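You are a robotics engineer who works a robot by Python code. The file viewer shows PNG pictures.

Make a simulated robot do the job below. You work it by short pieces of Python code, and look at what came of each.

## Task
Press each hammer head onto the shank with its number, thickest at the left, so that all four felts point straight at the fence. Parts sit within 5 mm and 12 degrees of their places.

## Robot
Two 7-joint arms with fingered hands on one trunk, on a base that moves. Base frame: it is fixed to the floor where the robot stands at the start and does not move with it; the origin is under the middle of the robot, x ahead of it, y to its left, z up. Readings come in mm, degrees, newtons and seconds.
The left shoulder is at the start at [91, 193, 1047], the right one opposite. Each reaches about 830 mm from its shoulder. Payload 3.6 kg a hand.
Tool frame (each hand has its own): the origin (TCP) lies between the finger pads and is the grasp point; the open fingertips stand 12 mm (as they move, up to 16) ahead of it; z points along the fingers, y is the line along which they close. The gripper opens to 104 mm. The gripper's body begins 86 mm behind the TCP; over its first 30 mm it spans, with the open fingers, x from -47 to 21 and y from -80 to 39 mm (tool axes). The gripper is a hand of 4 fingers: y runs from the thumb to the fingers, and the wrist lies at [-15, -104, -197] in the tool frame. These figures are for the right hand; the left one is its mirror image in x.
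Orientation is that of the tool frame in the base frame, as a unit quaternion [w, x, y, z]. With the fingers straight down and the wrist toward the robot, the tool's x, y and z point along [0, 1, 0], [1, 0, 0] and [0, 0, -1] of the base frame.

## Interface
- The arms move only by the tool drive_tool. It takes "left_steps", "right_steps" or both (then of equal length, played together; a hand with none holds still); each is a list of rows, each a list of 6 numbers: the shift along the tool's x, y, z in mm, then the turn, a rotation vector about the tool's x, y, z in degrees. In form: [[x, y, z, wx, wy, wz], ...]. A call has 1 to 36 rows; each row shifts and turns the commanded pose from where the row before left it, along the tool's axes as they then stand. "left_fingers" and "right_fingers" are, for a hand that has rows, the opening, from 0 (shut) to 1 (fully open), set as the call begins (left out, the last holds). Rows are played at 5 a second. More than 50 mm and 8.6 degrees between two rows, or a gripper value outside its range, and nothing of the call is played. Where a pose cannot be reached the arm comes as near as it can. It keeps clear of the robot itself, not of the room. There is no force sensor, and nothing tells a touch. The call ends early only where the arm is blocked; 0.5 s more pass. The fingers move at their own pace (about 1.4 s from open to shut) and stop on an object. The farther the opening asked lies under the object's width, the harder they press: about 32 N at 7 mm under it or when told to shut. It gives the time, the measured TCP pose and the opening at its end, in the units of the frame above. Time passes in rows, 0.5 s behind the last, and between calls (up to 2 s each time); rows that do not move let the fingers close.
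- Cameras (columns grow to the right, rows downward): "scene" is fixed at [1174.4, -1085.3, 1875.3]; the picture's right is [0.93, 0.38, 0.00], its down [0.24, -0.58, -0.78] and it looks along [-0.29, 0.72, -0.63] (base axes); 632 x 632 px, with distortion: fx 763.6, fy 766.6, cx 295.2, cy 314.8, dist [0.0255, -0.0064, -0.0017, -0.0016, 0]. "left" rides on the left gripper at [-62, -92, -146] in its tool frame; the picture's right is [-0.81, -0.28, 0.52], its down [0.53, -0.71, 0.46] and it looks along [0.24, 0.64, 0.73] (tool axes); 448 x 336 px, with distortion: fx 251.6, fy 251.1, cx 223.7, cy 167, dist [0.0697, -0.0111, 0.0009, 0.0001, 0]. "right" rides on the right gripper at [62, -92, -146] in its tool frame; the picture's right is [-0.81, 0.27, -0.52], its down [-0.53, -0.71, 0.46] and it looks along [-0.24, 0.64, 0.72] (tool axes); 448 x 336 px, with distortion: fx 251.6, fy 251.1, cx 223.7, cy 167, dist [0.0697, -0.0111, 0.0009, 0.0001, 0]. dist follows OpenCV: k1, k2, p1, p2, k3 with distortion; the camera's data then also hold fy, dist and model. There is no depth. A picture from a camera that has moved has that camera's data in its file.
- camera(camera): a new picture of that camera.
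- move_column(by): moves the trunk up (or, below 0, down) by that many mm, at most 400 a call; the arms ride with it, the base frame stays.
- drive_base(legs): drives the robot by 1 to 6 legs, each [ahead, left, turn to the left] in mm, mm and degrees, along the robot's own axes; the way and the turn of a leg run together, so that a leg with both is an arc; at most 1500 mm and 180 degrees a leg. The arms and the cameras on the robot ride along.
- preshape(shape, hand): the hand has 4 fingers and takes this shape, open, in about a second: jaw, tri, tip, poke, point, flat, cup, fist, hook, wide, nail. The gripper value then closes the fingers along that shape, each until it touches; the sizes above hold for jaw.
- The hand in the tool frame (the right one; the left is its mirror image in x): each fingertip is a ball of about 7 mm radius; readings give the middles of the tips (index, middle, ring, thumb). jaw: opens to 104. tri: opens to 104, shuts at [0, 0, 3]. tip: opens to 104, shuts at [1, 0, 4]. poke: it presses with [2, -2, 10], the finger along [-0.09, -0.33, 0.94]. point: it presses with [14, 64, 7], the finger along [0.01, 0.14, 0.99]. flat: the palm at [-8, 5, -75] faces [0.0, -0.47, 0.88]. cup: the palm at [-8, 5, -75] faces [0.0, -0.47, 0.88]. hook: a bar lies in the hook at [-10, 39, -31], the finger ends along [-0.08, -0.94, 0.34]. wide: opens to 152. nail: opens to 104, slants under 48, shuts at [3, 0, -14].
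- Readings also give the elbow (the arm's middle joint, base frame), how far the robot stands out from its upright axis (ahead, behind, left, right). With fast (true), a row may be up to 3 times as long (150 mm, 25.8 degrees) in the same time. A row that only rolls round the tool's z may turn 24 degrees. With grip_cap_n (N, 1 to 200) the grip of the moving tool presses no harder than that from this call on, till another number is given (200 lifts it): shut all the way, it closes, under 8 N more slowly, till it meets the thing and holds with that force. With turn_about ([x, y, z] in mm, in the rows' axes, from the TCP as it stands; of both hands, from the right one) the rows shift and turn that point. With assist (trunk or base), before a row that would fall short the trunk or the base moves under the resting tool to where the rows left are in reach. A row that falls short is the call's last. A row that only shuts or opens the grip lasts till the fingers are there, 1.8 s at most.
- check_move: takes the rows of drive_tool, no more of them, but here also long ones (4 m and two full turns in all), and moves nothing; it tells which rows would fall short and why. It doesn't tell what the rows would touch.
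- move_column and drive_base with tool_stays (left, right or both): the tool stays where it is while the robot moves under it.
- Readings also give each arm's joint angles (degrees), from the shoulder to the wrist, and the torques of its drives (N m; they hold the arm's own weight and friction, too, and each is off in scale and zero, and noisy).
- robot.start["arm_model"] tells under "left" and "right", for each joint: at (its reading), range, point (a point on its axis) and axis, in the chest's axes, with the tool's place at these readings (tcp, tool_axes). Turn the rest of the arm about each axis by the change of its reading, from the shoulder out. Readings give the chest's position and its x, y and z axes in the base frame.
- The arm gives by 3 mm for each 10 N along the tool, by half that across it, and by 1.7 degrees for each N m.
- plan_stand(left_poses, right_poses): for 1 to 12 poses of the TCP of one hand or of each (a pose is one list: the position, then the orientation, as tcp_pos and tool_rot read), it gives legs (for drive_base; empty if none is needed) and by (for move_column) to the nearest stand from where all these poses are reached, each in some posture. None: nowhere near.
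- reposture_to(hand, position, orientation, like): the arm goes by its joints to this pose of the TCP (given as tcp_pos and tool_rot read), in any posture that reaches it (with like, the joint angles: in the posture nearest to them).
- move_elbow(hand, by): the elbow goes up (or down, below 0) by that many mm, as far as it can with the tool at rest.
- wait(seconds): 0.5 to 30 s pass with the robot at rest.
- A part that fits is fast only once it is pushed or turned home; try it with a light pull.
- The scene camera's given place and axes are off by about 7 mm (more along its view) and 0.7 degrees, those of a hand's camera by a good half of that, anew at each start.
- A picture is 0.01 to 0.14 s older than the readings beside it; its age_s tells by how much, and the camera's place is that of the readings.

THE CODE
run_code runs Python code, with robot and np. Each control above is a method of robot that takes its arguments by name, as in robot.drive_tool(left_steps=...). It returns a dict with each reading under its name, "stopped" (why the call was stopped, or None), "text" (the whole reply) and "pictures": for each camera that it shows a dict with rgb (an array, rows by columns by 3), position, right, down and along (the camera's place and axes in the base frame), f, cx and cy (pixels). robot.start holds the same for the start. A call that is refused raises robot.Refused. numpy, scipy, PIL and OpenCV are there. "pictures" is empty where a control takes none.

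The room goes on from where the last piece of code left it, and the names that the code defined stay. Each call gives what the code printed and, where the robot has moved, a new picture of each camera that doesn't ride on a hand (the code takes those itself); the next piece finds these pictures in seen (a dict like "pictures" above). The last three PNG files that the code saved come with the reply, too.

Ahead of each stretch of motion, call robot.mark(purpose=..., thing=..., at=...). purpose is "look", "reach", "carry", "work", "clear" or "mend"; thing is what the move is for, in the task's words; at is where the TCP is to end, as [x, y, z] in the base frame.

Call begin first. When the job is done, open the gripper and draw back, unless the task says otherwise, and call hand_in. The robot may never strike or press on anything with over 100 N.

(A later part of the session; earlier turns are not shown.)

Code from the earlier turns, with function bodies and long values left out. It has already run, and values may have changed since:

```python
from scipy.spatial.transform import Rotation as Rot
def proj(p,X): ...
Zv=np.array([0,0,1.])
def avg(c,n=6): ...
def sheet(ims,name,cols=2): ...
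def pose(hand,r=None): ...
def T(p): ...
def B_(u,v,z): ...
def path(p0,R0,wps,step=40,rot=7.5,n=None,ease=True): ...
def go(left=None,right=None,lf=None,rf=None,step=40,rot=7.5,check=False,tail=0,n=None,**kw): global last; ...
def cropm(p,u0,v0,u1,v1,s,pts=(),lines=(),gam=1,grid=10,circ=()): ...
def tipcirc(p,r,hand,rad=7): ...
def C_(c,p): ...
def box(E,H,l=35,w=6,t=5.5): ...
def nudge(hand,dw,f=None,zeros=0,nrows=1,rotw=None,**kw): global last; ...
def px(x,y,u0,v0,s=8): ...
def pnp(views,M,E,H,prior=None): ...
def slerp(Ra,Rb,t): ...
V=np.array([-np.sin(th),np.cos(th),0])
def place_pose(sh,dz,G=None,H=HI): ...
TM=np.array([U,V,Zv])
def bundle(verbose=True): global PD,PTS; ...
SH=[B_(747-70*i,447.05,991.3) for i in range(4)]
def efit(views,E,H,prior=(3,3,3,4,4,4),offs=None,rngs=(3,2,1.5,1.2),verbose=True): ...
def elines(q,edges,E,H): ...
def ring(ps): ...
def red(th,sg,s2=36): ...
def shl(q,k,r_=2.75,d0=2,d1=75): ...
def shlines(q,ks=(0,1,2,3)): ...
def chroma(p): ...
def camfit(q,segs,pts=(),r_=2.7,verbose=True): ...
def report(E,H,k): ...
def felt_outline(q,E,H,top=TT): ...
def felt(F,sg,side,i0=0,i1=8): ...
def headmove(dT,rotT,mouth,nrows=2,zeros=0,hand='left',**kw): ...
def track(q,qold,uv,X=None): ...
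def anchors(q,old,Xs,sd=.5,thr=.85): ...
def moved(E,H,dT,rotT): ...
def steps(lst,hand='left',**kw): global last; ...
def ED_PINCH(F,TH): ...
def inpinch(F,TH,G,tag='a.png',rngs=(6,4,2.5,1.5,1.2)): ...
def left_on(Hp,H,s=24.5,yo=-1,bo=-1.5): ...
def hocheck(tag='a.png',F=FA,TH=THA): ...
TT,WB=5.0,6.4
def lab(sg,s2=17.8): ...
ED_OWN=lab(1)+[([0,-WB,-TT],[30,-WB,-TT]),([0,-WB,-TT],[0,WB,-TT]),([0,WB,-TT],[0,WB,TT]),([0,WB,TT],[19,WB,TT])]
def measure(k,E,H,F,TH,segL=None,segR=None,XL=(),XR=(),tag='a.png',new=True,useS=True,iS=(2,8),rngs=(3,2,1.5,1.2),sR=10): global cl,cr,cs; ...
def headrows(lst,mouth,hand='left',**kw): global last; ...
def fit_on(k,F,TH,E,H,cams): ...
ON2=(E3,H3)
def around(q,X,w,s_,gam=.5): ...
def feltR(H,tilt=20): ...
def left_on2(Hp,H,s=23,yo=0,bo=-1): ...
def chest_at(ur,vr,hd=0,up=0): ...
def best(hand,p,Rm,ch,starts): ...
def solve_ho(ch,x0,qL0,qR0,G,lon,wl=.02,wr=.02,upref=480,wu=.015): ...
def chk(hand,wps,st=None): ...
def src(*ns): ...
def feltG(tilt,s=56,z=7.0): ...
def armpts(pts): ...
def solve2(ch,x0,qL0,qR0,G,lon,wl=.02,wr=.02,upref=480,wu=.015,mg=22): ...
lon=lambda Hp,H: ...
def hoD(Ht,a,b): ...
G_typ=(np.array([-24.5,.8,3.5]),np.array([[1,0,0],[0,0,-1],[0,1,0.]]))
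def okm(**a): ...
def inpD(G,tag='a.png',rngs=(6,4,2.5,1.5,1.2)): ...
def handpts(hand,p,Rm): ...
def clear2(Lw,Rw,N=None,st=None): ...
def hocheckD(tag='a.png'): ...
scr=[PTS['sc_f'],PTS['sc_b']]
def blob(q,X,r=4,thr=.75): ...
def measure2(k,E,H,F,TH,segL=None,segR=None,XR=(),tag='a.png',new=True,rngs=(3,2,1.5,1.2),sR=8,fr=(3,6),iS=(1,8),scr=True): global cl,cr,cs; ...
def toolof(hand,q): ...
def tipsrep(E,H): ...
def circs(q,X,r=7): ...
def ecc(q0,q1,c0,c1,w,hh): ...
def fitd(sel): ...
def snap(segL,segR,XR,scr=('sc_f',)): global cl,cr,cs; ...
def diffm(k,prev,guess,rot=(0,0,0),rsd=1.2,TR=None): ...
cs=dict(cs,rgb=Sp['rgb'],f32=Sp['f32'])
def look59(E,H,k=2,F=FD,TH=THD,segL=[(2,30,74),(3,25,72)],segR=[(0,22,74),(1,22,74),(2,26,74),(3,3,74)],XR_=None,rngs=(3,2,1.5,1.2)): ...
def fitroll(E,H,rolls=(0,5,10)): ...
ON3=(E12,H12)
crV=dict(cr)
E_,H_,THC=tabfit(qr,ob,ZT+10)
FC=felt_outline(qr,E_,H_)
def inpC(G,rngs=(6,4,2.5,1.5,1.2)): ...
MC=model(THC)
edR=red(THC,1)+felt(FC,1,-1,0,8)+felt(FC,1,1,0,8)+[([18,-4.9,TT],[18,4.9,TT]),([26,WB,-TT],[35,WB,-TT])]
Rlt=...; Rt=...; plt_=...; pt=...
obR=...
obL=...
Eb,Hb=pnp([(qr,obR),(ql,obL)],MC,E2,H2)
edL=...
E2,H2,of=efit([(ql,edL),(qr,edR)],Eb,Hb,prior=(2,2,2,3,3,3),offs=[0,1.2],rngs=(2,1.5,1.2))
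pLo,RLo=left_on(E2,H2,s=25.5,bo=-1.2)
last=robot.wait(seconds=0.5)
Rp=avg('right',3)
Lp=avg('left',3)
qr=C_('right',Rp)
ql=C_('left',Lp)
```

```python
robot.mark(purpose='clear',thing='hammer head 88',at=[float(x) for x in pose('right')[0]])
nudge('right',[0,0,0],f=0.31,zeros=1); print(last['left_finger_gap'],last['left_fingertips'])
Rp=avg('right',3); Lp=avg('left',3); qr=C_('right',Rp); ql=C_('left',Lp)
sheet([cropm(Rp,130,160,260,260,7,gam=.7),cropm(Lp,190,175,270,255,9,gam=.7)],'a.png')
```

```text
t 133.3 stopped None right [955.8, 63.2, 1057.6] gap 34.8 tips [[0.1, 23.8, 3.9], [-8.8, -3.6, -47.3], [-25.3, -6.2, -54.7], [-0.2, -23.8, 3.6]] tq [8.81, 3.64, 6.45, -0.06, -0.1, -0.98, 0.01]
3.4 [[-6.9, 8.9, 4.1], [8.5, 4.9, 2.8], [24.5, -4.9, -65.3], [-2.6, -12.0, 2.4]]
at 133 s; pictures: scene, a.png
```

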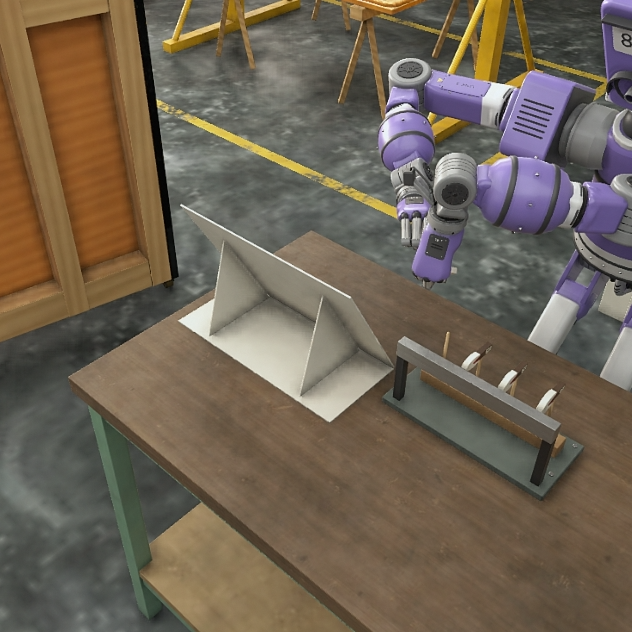

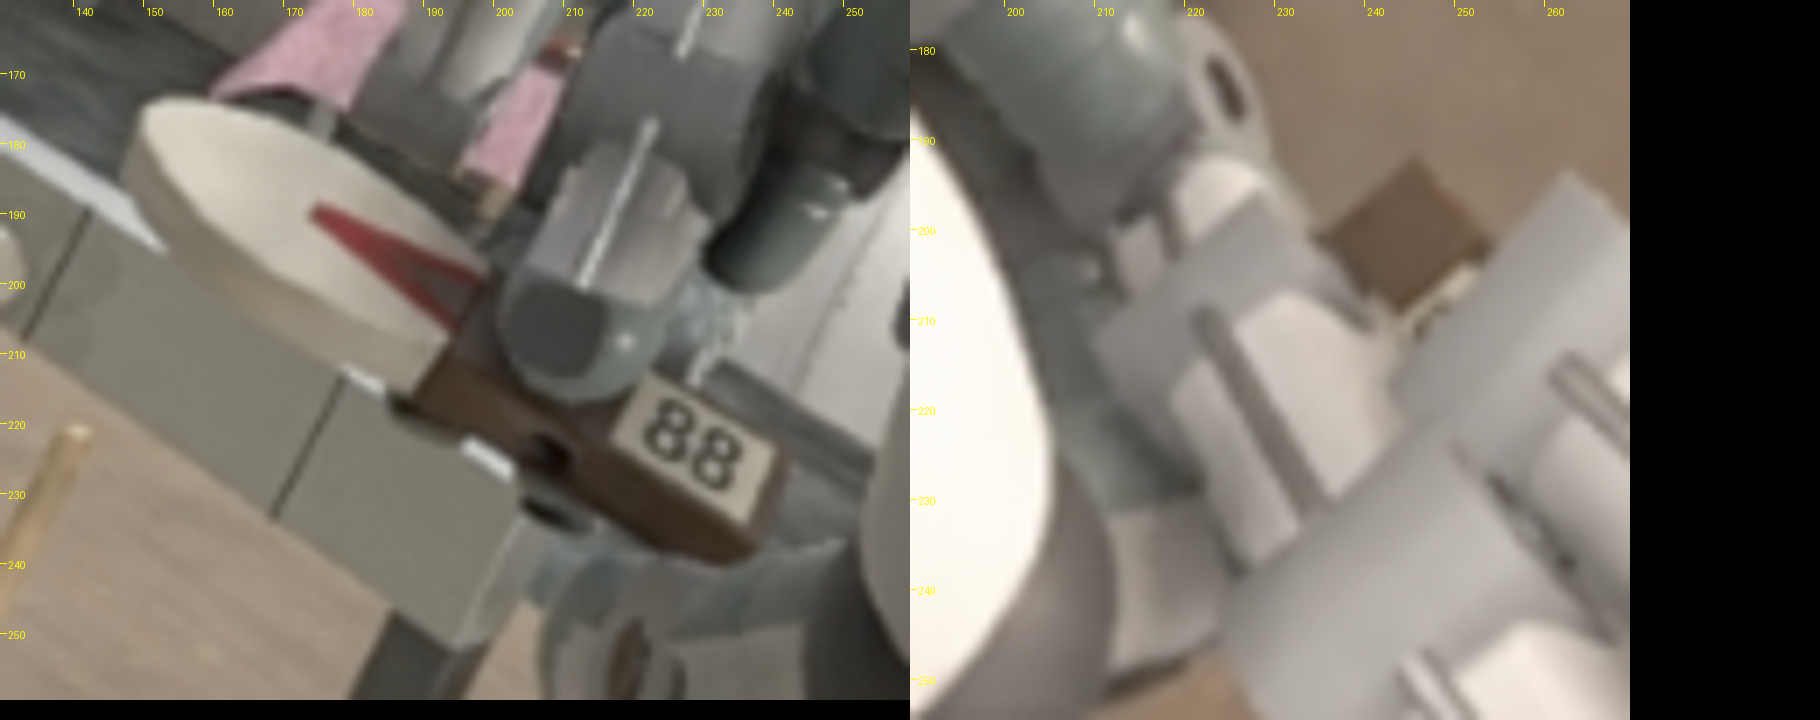

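```python
obR={k:px(*v,130,160,7) for k,v in dict(l1=(650,367),l2=(779,448),l3=(748,523),l4=(610,438),ra1=(317,201),ra2=(307,220),fb1=(490,259),rb1=(482,279),rb2=(453,330),fb2=(446,344),fb2l=(410,396),te2=(762,544),te2l=(722,567)).items()}
obL={k:px(v[0]-910,v[1],190,175,9) for k,v in dict(te1l=(1415,158),l2=(1468,262)).items()}
Eb,Hb=pnp([(qr,obR),(ql,obL)],MC,E2,H2)
edR2=red(THC,1)+felt(FC,1,-1,0,8)+lab(1)+felt(FC,-1,1,3,8)+[([2,WB,-TT],[14,WB,-TT])]
edL2=[([0,-WB,-TT],[8,-WB,-TT]),([0,-WB,-TT],[0,-WB,TT])]
E3,H3,of=efit([(ql,edL2),(qr,edR2)],Eb,Hb,prior=(2,2,2,3,3,3),offs=[0,1.],rngs=(2,1.5,1.2))
plt_,Rlt=toolof('left',ql); pt,Rt=toolof('right',qr); GL=(Rlt.T@(E3-plt_),Rlt.T@H3); print(GL)
print('left tips',((plt_+np.array(last['left_fingertips'])[[0,1,3]]@Rlt.T-E3)@H3).round(1))
print('right tips',((pt+np.array(last['right_fingertips'])[[0,3]]@Rt.T-E3-of[1])@H3).round(1))
print('head turn in tool',np.degrees(Rot.from_matrix(GL[1]@G_typ[1].T).as_rotvec()))
sheet([cropm(Rp,135,165,250,250,8,lines=elines(qr,edR2,E3+of[1],H3),pts=proj(qr,[E3+of[1]+H3@[22,WB,0]]),gam=.7,circ=tipcirc(qr,last,'left')),cropm(Lp,195,180,275,245,9,lines=elines(ql,edL2,E3,H3),gam=.7)],'a.png')
```

```text
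rms px 0.63 sd [0.09 0.22 0.18] [1.47 0.25 0.86]
rms 0.17 shift [-0.56  0.61  0.42] rot [-1.61 -2.72  0.78] sd [0.29 0.53 0.89] [1.19 0.35 1.64] offs [-0.    0.   -0.    0.65 -0.05  0.03]
(array([-25.01,   3.59,   6.5 ]), array([[ 0.97,  0.01, -0.25],
       [-0.24, -0.06, -0.97],
       [-0.03,  1.  , -0.05]]))
left tips [[16.3 -2.5 -9.5]
 [32.3 -3.3 -9.3]
 [25.6 -2.9  9.8]]
right tips [[ 14.3 -25.7   5.5]
 [  9.1  21.6   3.8]]
head turn in tool [  3.1    1.12 -14.19]
at 133 s; pictures: a.png
```

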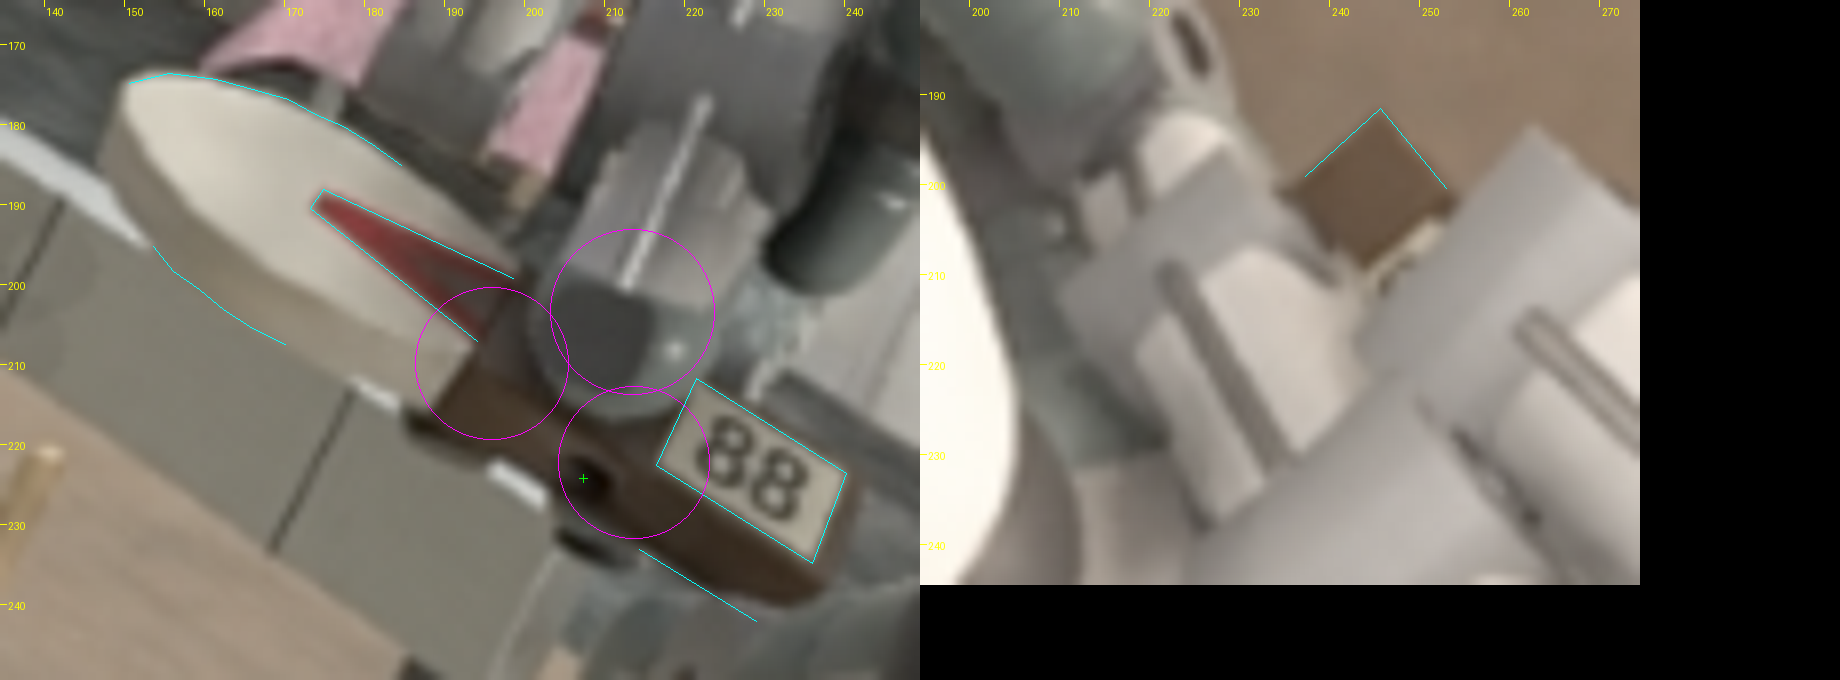

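```python
pL0,RL0=pose('left'); pR0,RR0=pose('right'); noise=pL0-plt_
pP,RP=place_pose(SH[3],8); print(T(pP),TM@RP,'noise',noise)
Lw=[(pL0+H3[:,0]*30-H3[:,1]*2,RL0),(B_(520,492,1058),slerp(RL0,RP,.45)),(pP+20*Zv+8*V,slerp(RL0,RP,.93)),(pP,RP)]
ps=path(pL0,RL0,Lw); clear2(Lw,[(pR0,RR0)],N=len(ps))
B2,rb=handpts('right',pR0,RR0)
for p,Rm in ps:
    E,H=p+Rm@GL[0],Rm@GL[1]; Xh=E+np.array([[3,0,0],[22,0,0],[50,0,0],[68,0,0]])@H.T
    print('%.0f'%(np.linalg.norm(Xh[:,None]-B2[None],axis=2)-rb-8).min(),T(Xh[0]).round(),T(Xh[3]).round(),end=' | ')
print(); go(left=Lw,check=True);
```

```text
[ 534.67  443.77 1011.67] [[-0.25 -0.97 -0.05]
 [-0.97  0.24  0.03]
 [-0.01  0.06 -1.  ]] noise [ 1.21 -1.12  0.66]
[ 470.  517. 1058.] [ 429.  511. 1058.] hands 30 (6, 3) rackL 31 R 73 standR 149 tabL 177 [127  -4 -85  56 100 -95  79] [-38  96  50 128 -63 -12 152]
[ 483.  522. 1059.] [ 429.  511. 1058.] hands 41 (0, 0) rackL 33 R 73 standR 149 tabL 178 [126   0 -84  62  99 -94  76] [-38  96  50 128 -63 -12 152]
[ 491.  522. 1058.] [ 429.  511. 1058.] hands 45 (0, 0) rackL 35 R 73 standR 149 tabL 178 [126   2 -84  66  98 -92  70] [-38  96  50 128 -63 -12 152]
[ 498.  519. 1058.] [ 429.  511. 1058.] hands 48 (0, 0) rackL 34 R 73 standR 149 tabL 179 [125   4 -83  68  97 -90  64] [-38  96  50 128 -63 -12 152]
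[ 504.  515. 1058.] [ 429.  511. 1058.] hands 50 (3, 0) rackL 31 R 73 standR 149 tabL 179 [124   6 -82  69  97 -88  57] [-38  96  50 128 -63 -12 152]
[ 509.  509. 1058.] [ 429.  511. 1058.] hands 51 (3, 0) rackL 28 R 73 standR 149 tabL 180 [124   7 -81  70  96 -86  49] [-38  96  50 128 -63 -12 152]
[ 514.  504. 1058.] [ 429.  511. 1058.] hands 52 (3, 0) rackL 26 R 73 standR 149 tabL 181 [123   8 -80  70  96 -85  41] [-38  96  50 128 -63 -12 152]
[ 517.  498. 1058.] [ 429.  511. 1058.] hands 52 (3, 0) rackL 25 R 73 standR 149 tabL 182 [122   9 -79  69  96 -83  33] [-38  96  50 128 -63 -12 152]
[ 520.  492. 1058.] [ 429.  511. 1058.] hands 51 (3, 0) rackL 26 R 73 standR 149 tabL 183 [121  10 -78  69  96 -82  25] [-38  96  50 128 -63 -12 152]
[ 522.  487. 1058.] [ 429.  511. 1058.] hands 50 (3, 0) rackL 26 R 73 standR 149 tabL 183 [120  10 -77  68  97 -81  17] [-38  96  50 128 -63 -12 152]
[ 524.  483. 1056.] [ 429.  511. 1058.] hands 48 (3, 0) rackL 26 R 73 standR 149 tabL 183 [119  10 -75  67  98 -80   8] [-38  96  50 128 -63 -12 152]
[ 525.  478. 1054.] [ 429.  511. 1058.] hands 47 (3, 0) rackL 26 R 73 standR 149 tabL 183 [118  10 -74  66  99 -80  -1] [-38  96  50 128 -63 -12 152]
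[ 527.  473. 1052.] [ 429.  511. 1058.] hands 45 (3, 0) rackL 24 R 73 standR 149 tabL 181 [117  10 -73  64 100 -80  -9] [-38  96  50 128 -63 -12 152]
[ 529.  468. 1048.] [ 429.  511. 1058.] hands 44 (3, 0) rackL 22 R 73 standR 149 tabL 179 [116  10 -71  62 101 -80 -19] [-38  96  50 128 -63 -12 152]
[ 531.  464. 1044.] [ 429.  511. 1058.] hands 44 (3, 0) rackL 19 R 73 standR 149 tabL 176 [115   9 -70  60 102 -80 -28] [-38  96  50 128 -63 -12 152]
[ 532.  459. 1039.] [ 429.  511. 1058.] hands 44 (3, 0) rackL 16 R 73 standR 149 tabL 173 [114   8 -69  58 103 -81 -37] [-38  96  50 128 -63 -12 152]
[ 534.  453. 1034.] [ 429.  511. 1058.] hands 45 (3, 0) rackL 10 R 73 standR 149 tabL 167 [113   7 -68  54 105 -83 -47] [-38  96  50 128 -63 -12 152]
[ 535.  447. 1021.] [ 429.  511. 1058.] hands 49 (3, 0) rackL -3 R 73 standR 149 tabL 154 [112   6 -67  50 105 -84 -57] [-38  96  50 128 -63 -12 152]
[ 535.  444. 1012.] [ 429.  511. 1058.] hands 53 (3, 0) rackL -10 R 73 standR 149 tabL 144 [111   5 -66  47 106 -85 -63] [-38  96  50 128 -63 -12 152]
12 [ 448.  512. 1053.] [ 505.  542. 1059.] | 21 [ 460.  519. 1054.] [ 520.  544. 1059.] | 26 [ 468.  521. 1055.] [ 530.  539. 1057.] | 31 [ 475.  521. 1056.] [ 539.  532. 1055.] | 35 [ 481.  519. 1056.] [ 546.  523. 1053.] | 39 [ 487.  516. 1057.] [ 552.  512. 1051.] | 42 [ 493.  513. 1057.] [ 556.  501. 1049.] | 46 [ 497.  509. 1057.] [ 559.  490. 1048.] | 49 [ 501.  506. 1057.] [ 560.  479. 1047.] | 52 [ 505.  503. 1057.] [ 559.  470. 1046.] | 55 [ 508.  500. 1055.] [ 559.  460. 1044.] | 59 [ 512.  497. 1053.] [ 557.  451. 1042.] | 64 [ 516.  494. 1050.] [ 555.  443. 1040.] | 69 [ 520.  490. 1046.] [ 553.  434. 1037.] | 75 [ 524.  486. 1041.] [ 550.  427. 1034.] | 82 [ 529.  481. 1036.] [ 547.  419. 1030.] | 89 [ 533.  476. 1029.] [ 544.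  412. 1025.] | 99 [ 536.  470. 1016.] [ 540.  405. 1015.] | 106 [ 537.  466. 1006.] [ 537.  401. 1006.] | 
19 rows: every row is in reach
left fingertips at the last pose, as now bent (base frame): [[1026.0, -25.0, 1007.0], [1020.0, -41.0, 1008.0], [1022.0, -62.0, 1075.0], [1041.0, -40.0, 1008.0]]
at 133 s; pictures: scene
```

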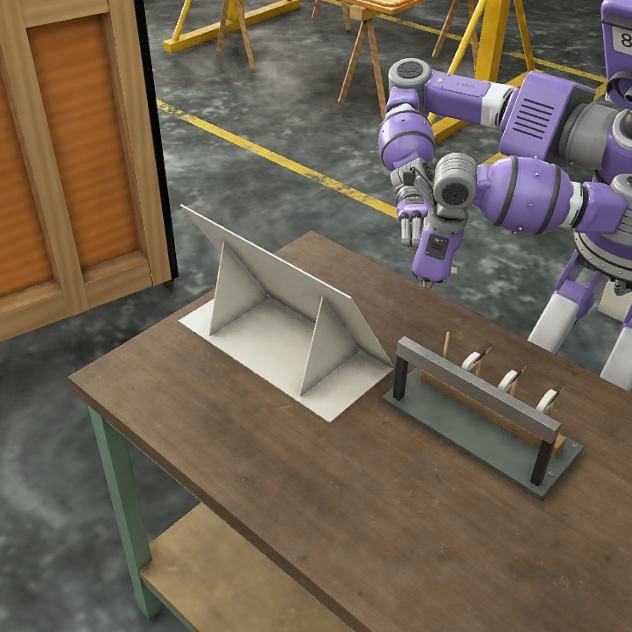

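```python
robot.mark(purpose='carry',thing='hammer head 88',at=[float(x) for x in pP])
go(left=Lw,tail=1)
Lp=avg('left',4);Rp=avg('right',4);Sp=avg('scene',4); ql=C_('left',Lp); qr=C_('right',Rp); plt_,Rlt=toolof('left',ql)
E3=plt_+Rlt@GL[0]; H3=Rlt@GL[1]; cs=dict(cs,rgb=Sp['rgb'],f32=Sp['f32'])
sheet([cropm(Lp,170,130,370,336,4,lines=shlines(ql)+elines(ql,ED_OWN,E3,H3),pts=proj(ql,scr),gam=.7),cropm(Rp,20,140,220,336,4,lines=shlines(qr)+[proj(qr,l) for l in box(E3,H3,36,6.4,5)],pts=proj(qr,scr),gam=.7)],'a.png')
```

```text
t 137.5 rows 19 stopped None
left [1028.   -36.3 1010. ] err [-2.41  0.72 -1.67] [ 0.2  -0.06  0.17] gap 3.6 q [111.5, 4.3, -66.6, 46.7, 106.0, -84.7, -62.9] tips [[-7.6, 7.9, 3.4], [9.2, 7.5, 3.6], [24.5, -4.9, -65.3], [-0.5, -11.6, 2.7]]
at 138 s; pictures: scene, a.png
```

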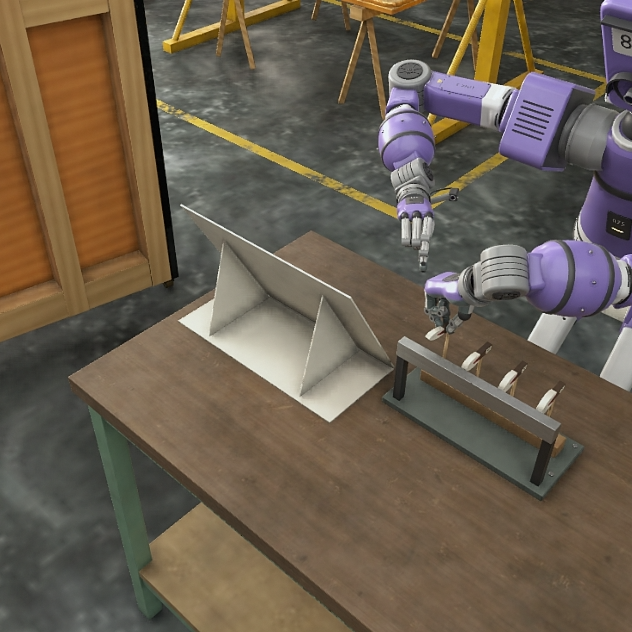

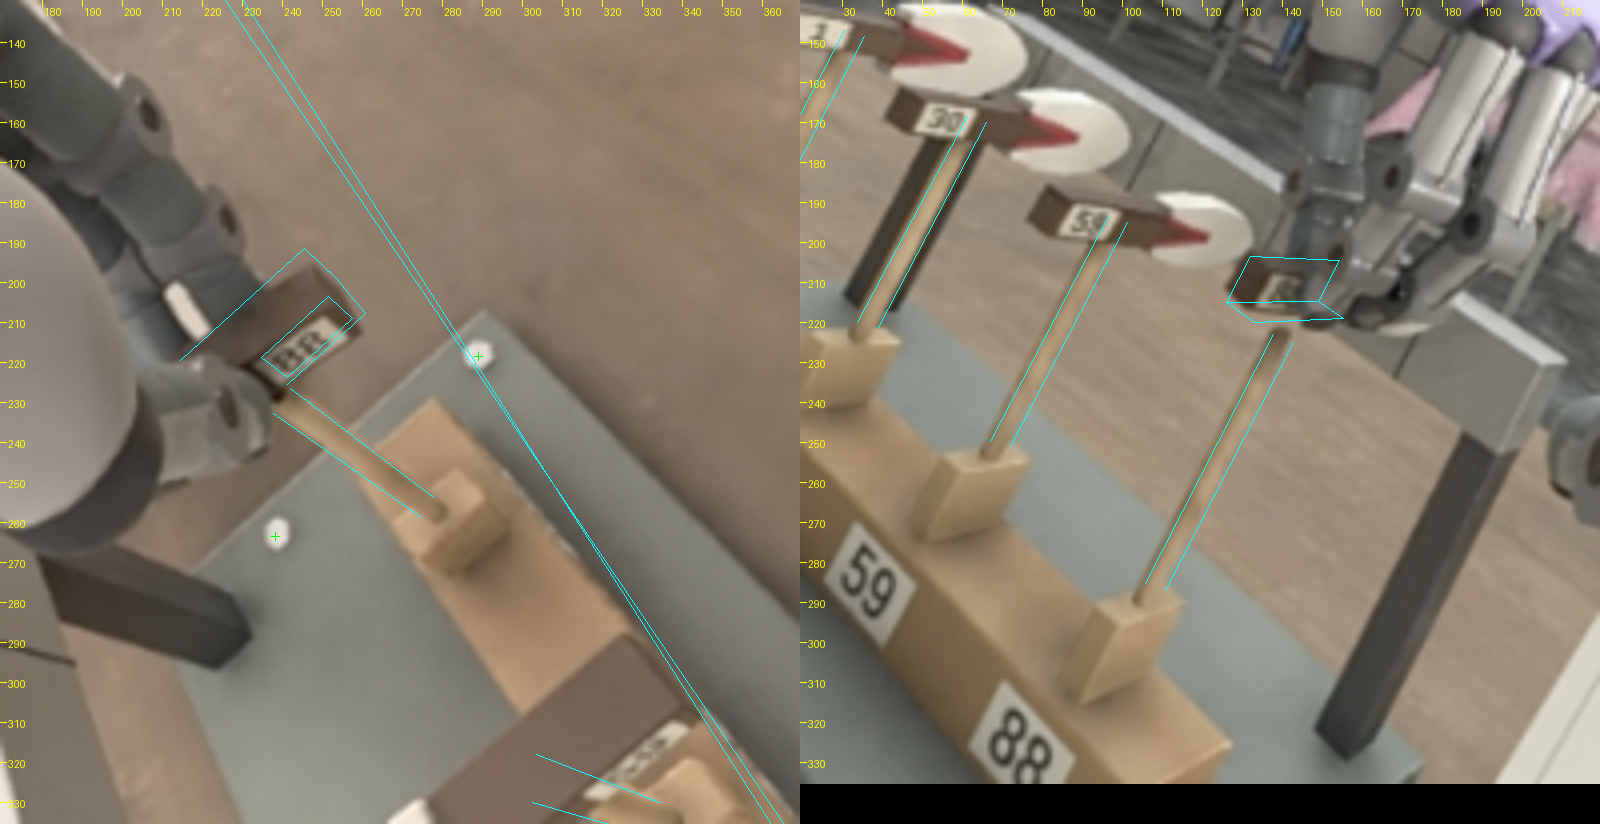

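```python
segL=[(3,12,74)]; segR=[(1,22,74),(2,22,74),(3,5,74)]; XR=[PTS['b2'],PTS['b3'],PTS['b4'],ON3[0]+ON3[1]@[54,0,-5],ON2[0]+ON2[1]@[10,0,-5],ON3[0]+ON3[1]@[10,0,-5]]
cl=camfit(ql,segL,[(PTS[s],blob(ql,PTS[s]),.4) for s in('sc_f','sc_b')])
cr=camfit(qr,segR,anchors(qr,crV,XR,thr=.8))
u,v=proj(cs,E3+H3@[35,0,0])[0]; us,vs_=int(u-28),int(v-22); print(us,vs_)
sheet([cropm(cl,205,185,275,245,12,gam=.55,lines=shlines(cl,[3])),cropm(cr,118,190,188,235,12,gam=.55,pts=proj(cr,[SH[3]]),lines=shlines(cr,[3])),cropm(cs,us,vs_,us+56,vs_+46,15,gam=.6,lines=shlines(cs,[3]))],'a.png')
```

```text
cam [ 0.17 -0.   -0.34 -0.06 -0.03  0.03] rms 0.21 [[-0.0, 0.2], [-0.6, 0.3]]
cam [ 1.44  0.11 -0.28  0.01  0.    0.03] rms 0.17 [[-0.0, -0.5], [0.4, 0.2], [-0.2, 0.2], [-0.0, -0.0], [0.2, 0.0], [0.1, -0.0]]
416 307
at 138 s; pictures: a.png
```

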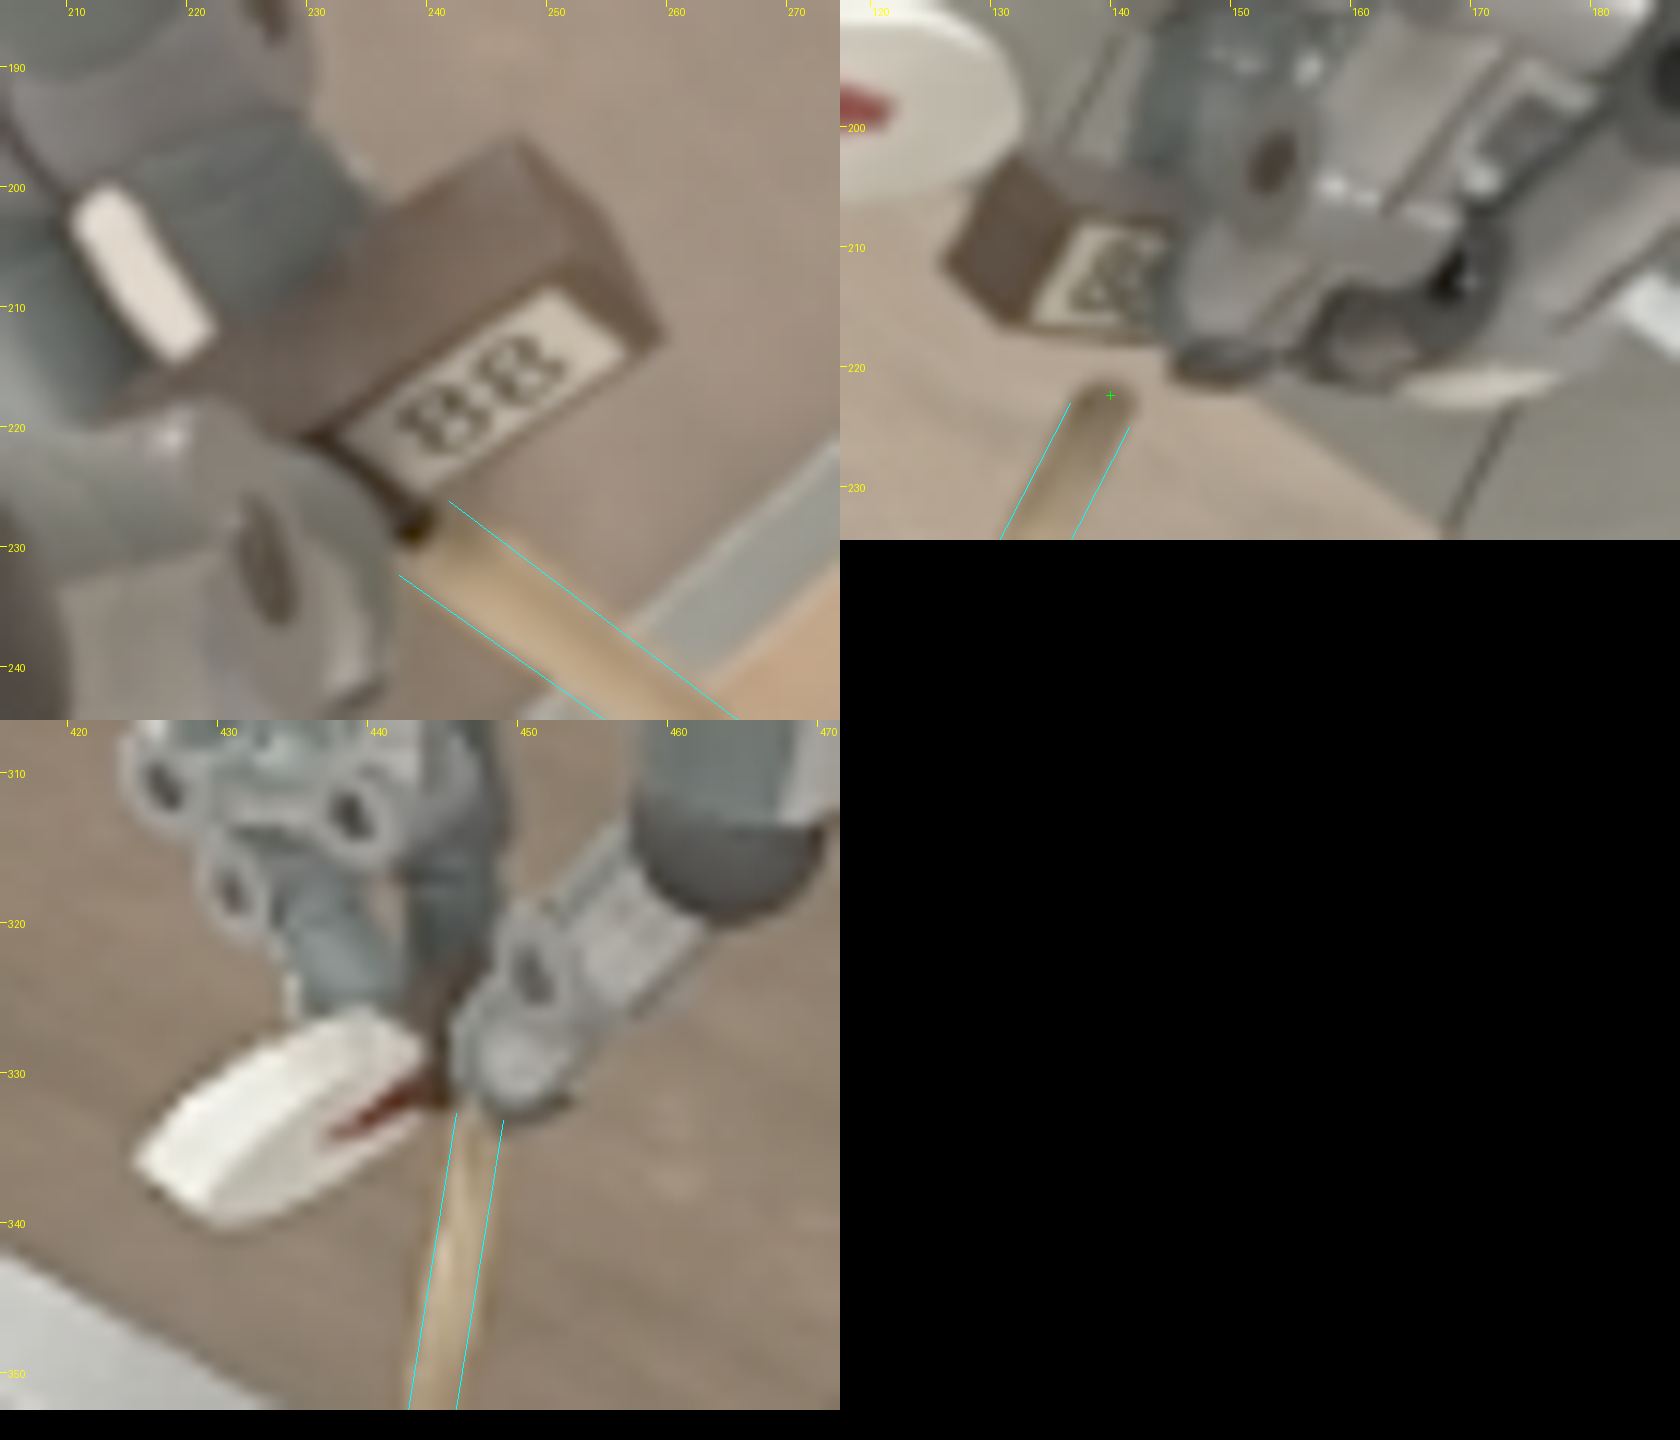

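```python
MC['m2']=np.array([2.2,-4.75,-5.1]); MC['m3']=np.array([2.2,4.75,-5.1]); MC['ra']=np.array([53.7,0,5.]); FX,THX=FC,THC
obL={k:px(*v,205,185,12) for k,v in dict(l2=(553,286),l3=(630,349),l4=(418,499),l1=(331,436),te1l=(520,133),te2=(670,339)).items()}
obR={k:px(v[0]-840,v[1],118,190,12) for k,v in dict(m2=(1082,221),m3=(1030,322),te2=(936,263),te2l=(1000,332),te1=(1016,150)).items()}
obS={'ra':px(322,1140-720,416,307,15)}
E3,H3=pnp([(cl,obL),(cr,obR),(cs,obS)],MC,E3,H3); report(E3,H3,3)
E3,H3,d=measure2(3,E3,H3,FC,THC,new=False,rngs=(1.5,1.2),fr=(3,7),sR=10); tipsrep(E3,H3)
```

```text
rms px 0.60 sd [0.16 0.11 0.18] [0.87 1.22 0.7 ]
bore mouth - shank top (u,v,z): [-1.06 -0.29  7.35]  turn needed (about u,v,z): [-0.98  0.43  9.41]
rms 0.26 shift [-0.13  0.39 -0.56] rot [-1.17  1.03  0.71] sd [0.24 0.14 0.29] [1.   1.02 0.75] offs [ 0.    0.   -0.   -0.   -0.    0.   -0.3  -0.03  0.02]
bore mouth - shank top (u,v,z): [-1.7   0.03  6.96]  turn needed (about u,v,z): [-1.78 -0.69 10.43]
E in tool [-24.08   0.3    5.81] tips [[15.9, -2.9, -8.5], [32.7, -2.9, -9.2], [24.2, -3.0, 10.5]]
at 138 s; pictures: a.png
```

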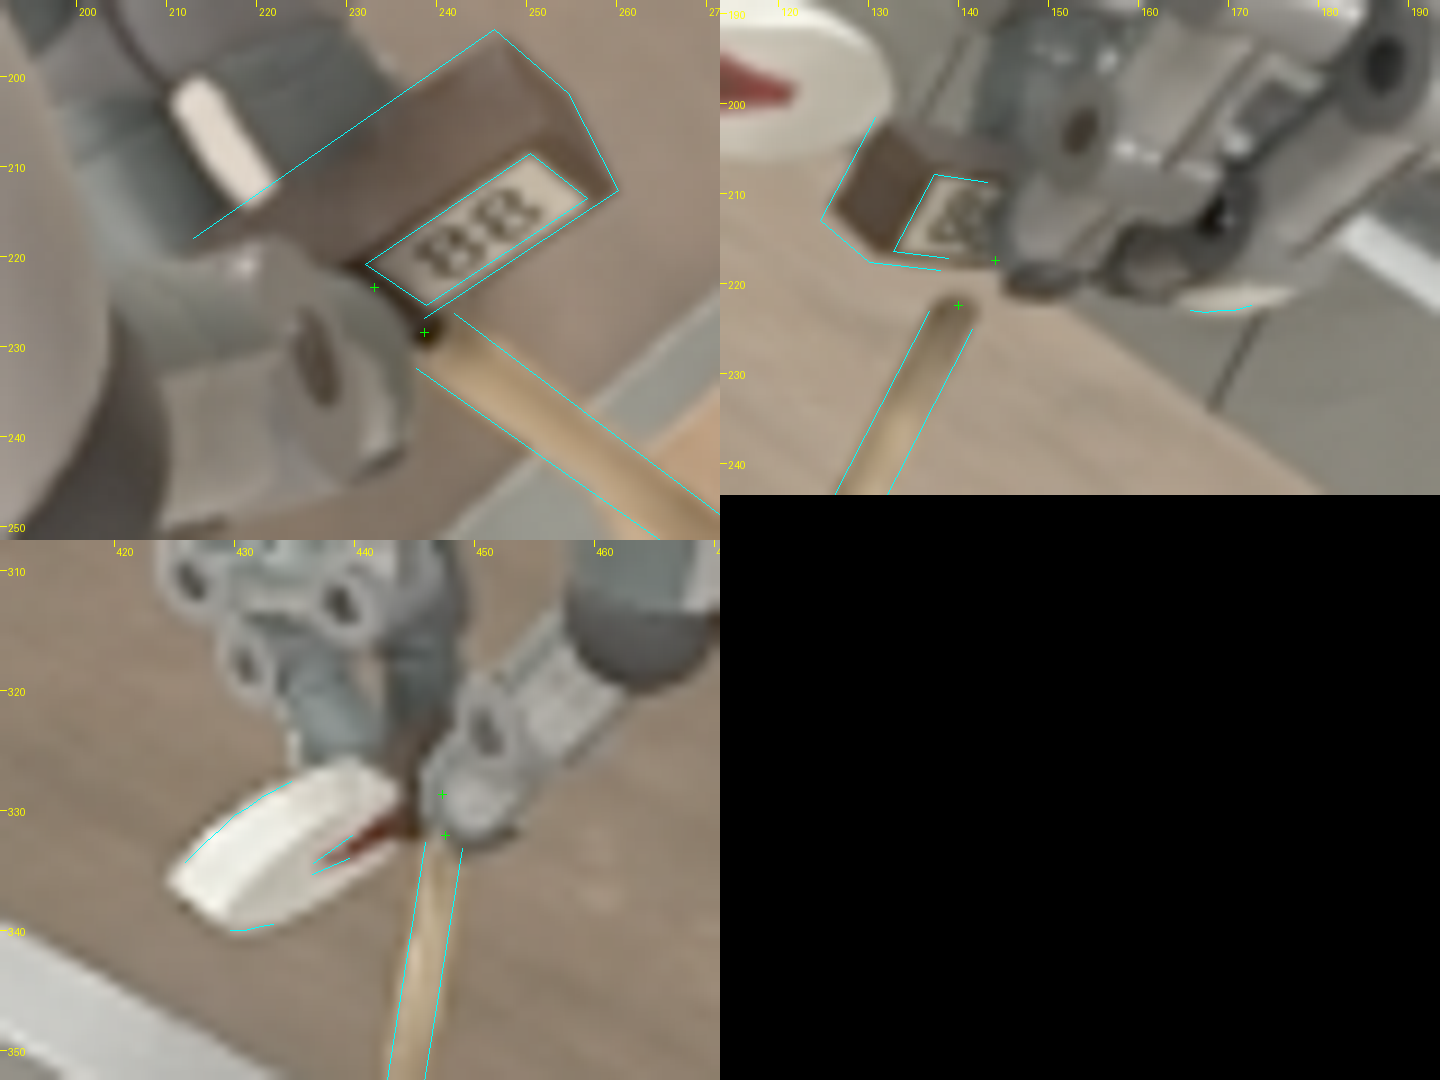

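```python
robot.mark(purpose='work',thing='hammer head 88',at=[float(x) for x in pose('left')[0]-np.array([0,0,17])])
E3,H3=moved(E3,H3,(.2,-.1,.15),(0,0,0)); m=E3+H3@[22,WB,0]
headrows([(.9,.05,-1.2,-.7,-.2,5.1),(.55,.05,-1.6,-.7,-.2,5.1),(0,0,-2.6),(0,0,-2.6),(0,0,-2.4)],m)
Ee,He=moved(E3,H3,(1.45,.1,-8.8),(-1.4,-.4,10.2))
segL=[(3,24,74)]; segR=[(1,22,74),(2,22,74),(3,18,74)]; XR=XR[:3]+XR[4:]
snap(segL,segR,XR,scr=('sc_f','sc_b'))
p_,R_=toolof('left',cl); u,v=proj(cs,Ee+He@[35,0,0])[0]; us,vs_=int(u-28),int(v-22); print(us,vs_)
sheet([cropm(cl,205,185,275,245,12,gam=.55,lines=shlines(cl,[3])+elines(cl,ED_OWN,Ee,He)),cropm(cr,113,198,183,243,12,gam=.55,lines=shlines(cr,[3])+elines(cr,lab(-1,10),Ee,He)),cropm(cs,us,vs_,us+56,vs_+46,15,gam=.6,lines=shlines(cs,[3])+elines(cs,felt(FC,-1,-1),Ee,He))],'a.png')
```

```text
t 138.9 stopped None [ 535.67  443.64 1001.9 ] moved [ 3.51  0.05 -8.1 ] gap 3.6 tips [[-7.6, 7.9, 3.4], [9.2, 7.5, 3.6], [24.5, -4.9, -65.3], [-0.5, -11.6, 2.7]] tq [16.03, -1.62, 6.06, 0.66, 0.1, 0.26, 0.17]
cam [ 1.17 -0.56 -0.11 -0.02  0.   -0.01] rms 0.23 [[-0.0, 0.2], [-0.4, 0.6]]
cam [ 0.06 -0.03 -0.06  0.01 -0.02 -0.02] rms 0.13 [[0.4, 1.0], [-0.2, -0.0], [0.3, -0.0], [0.1, -0.0], [0.1, -0.0]]
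415 311
at 139 s; pictures: scene, a.png
```

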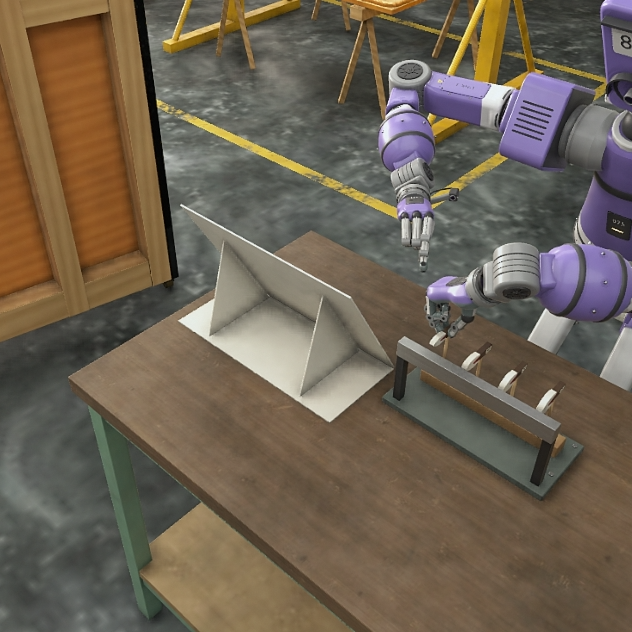

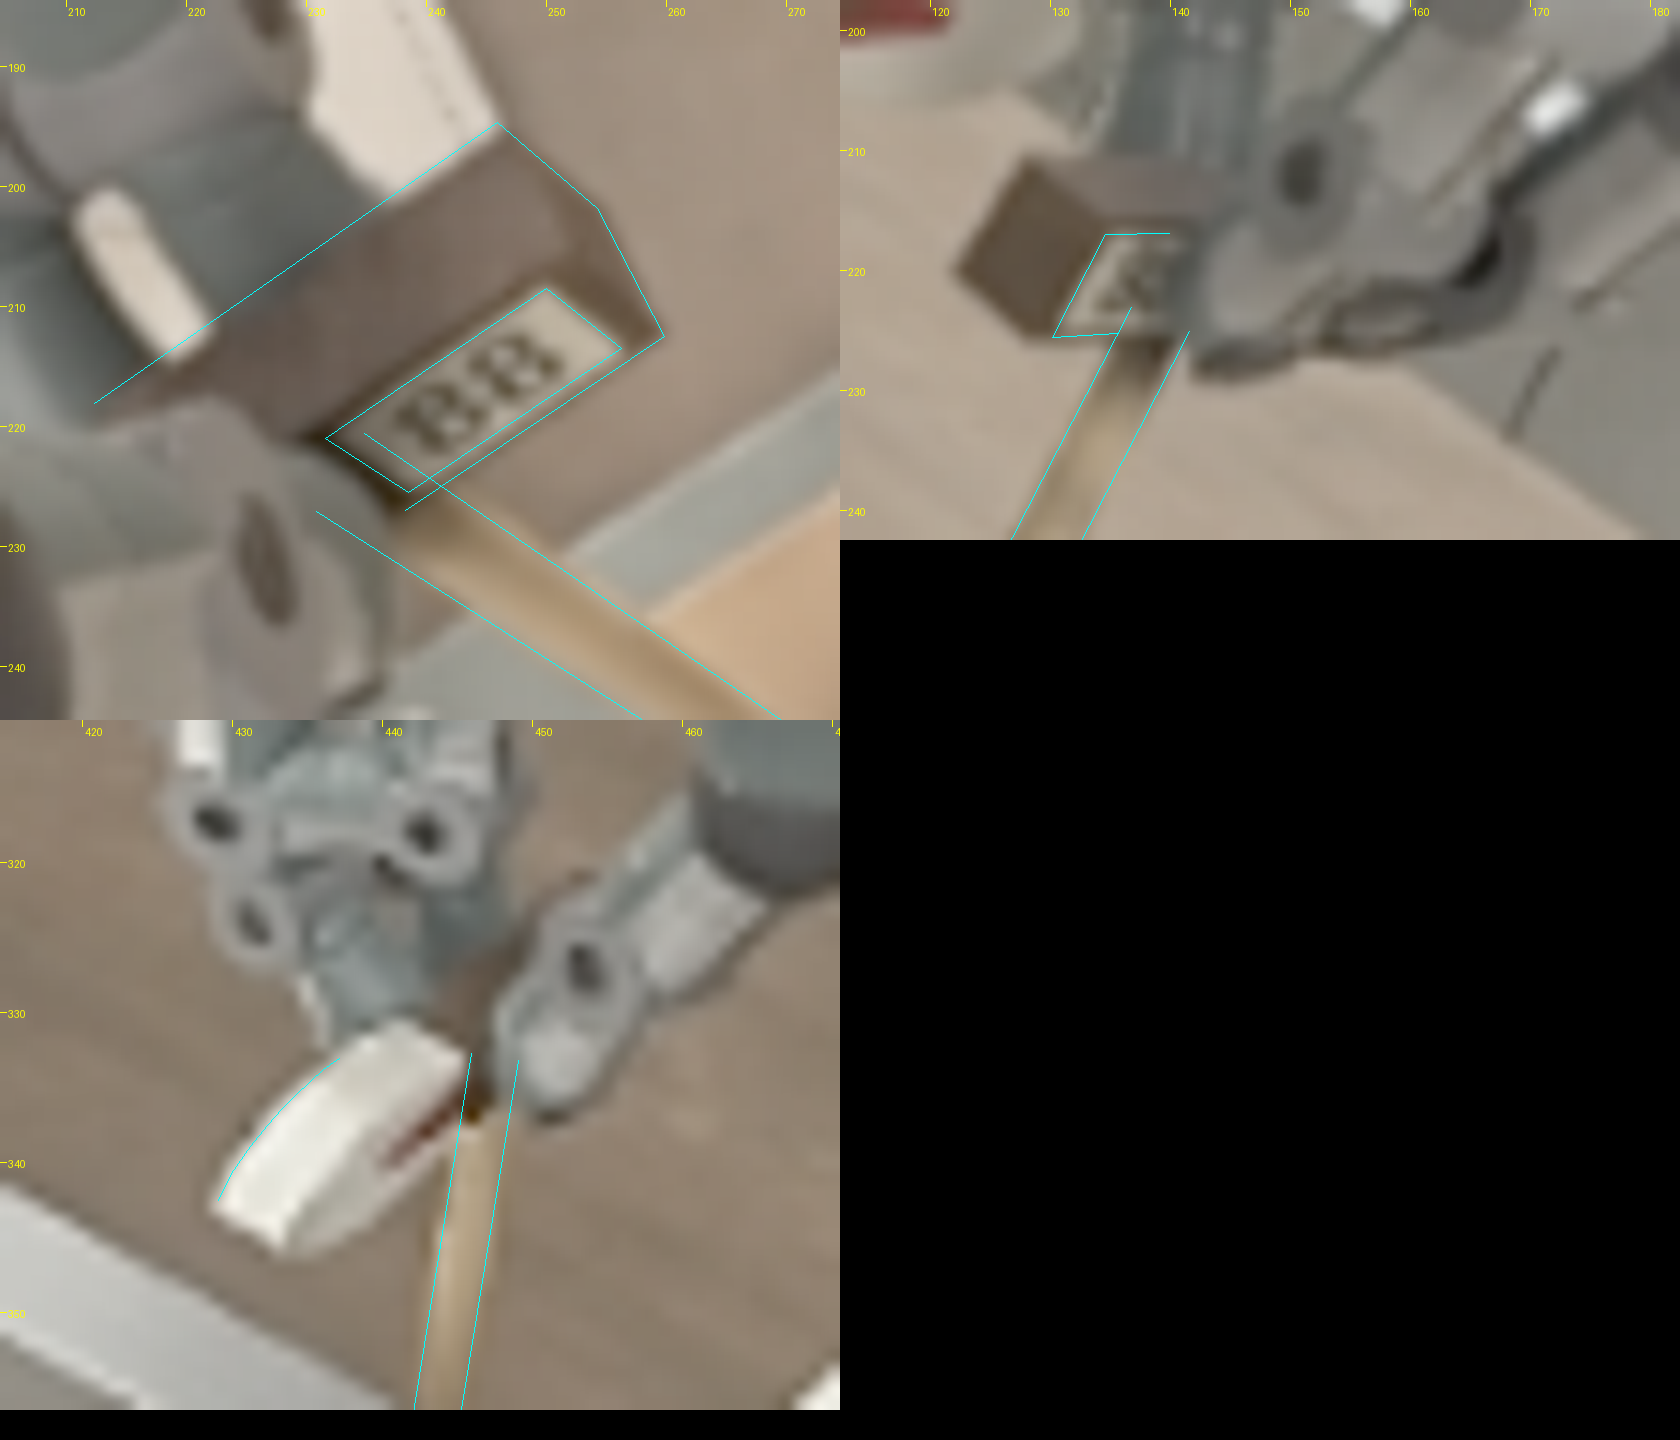

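```python
obL={k:px(*v,205,185,12) for k,v in dict(l2=(548,285),l3=(625,349),l1=(327,436),te1l=(505,131),te2=(666,338)).items()}
obR={k:px(v[0]-840,v[1],113,198,12) for k,v in dict(m2=(1108,231),m3=(1056,331),te2=(950,271),te2l=(1024,342),te1=(1025,152)).items()}
obS={'ra':px(378,1170-720,415,311,15)}
E4,H4=pnp([(cl,obL),(cr,obR),(cs,obS)],MC,Ee,He); report(E4,H4,3)
E4,H4,d=measure2(3,E4,H4,FC,THC,new=False,rngs=(1.5,1.2),fr=(4,5),sR=9); tipsrep(E4,H4)
```

```text
rms px 0.48 sd [0.15 0.12 0.17] [0.84 1.25 0.69]
bore mouth - shank top (u,v,z): [ 0.33  0.24 -1.56]  turn needed (about u,v,z): [-1.58  0.71  0.63]
rms 0.26 shift [-0.06  0.54 -0.67] rot [-0.68  0.55  0.21] sd [0.23 0.11 0.35] [1.09 1.01 0.67] offs [ 0.    0.   -0.   -0.   -0.    0.    0.01 -0.11 -0.12]
bore mouth - shank top (u,v,z): [-0.4   0.35 -2.1 ]  turn needed (about u,v,z): [-1.79  0.02  1.18]
E in tool [-24.14   0.08   4.81] tips [[16.0, -2.4, -8.6], [32.8, -2.8, -9.0], [24.1, -2.6, 10.6]]
at 139 s; pictures: a.png
```

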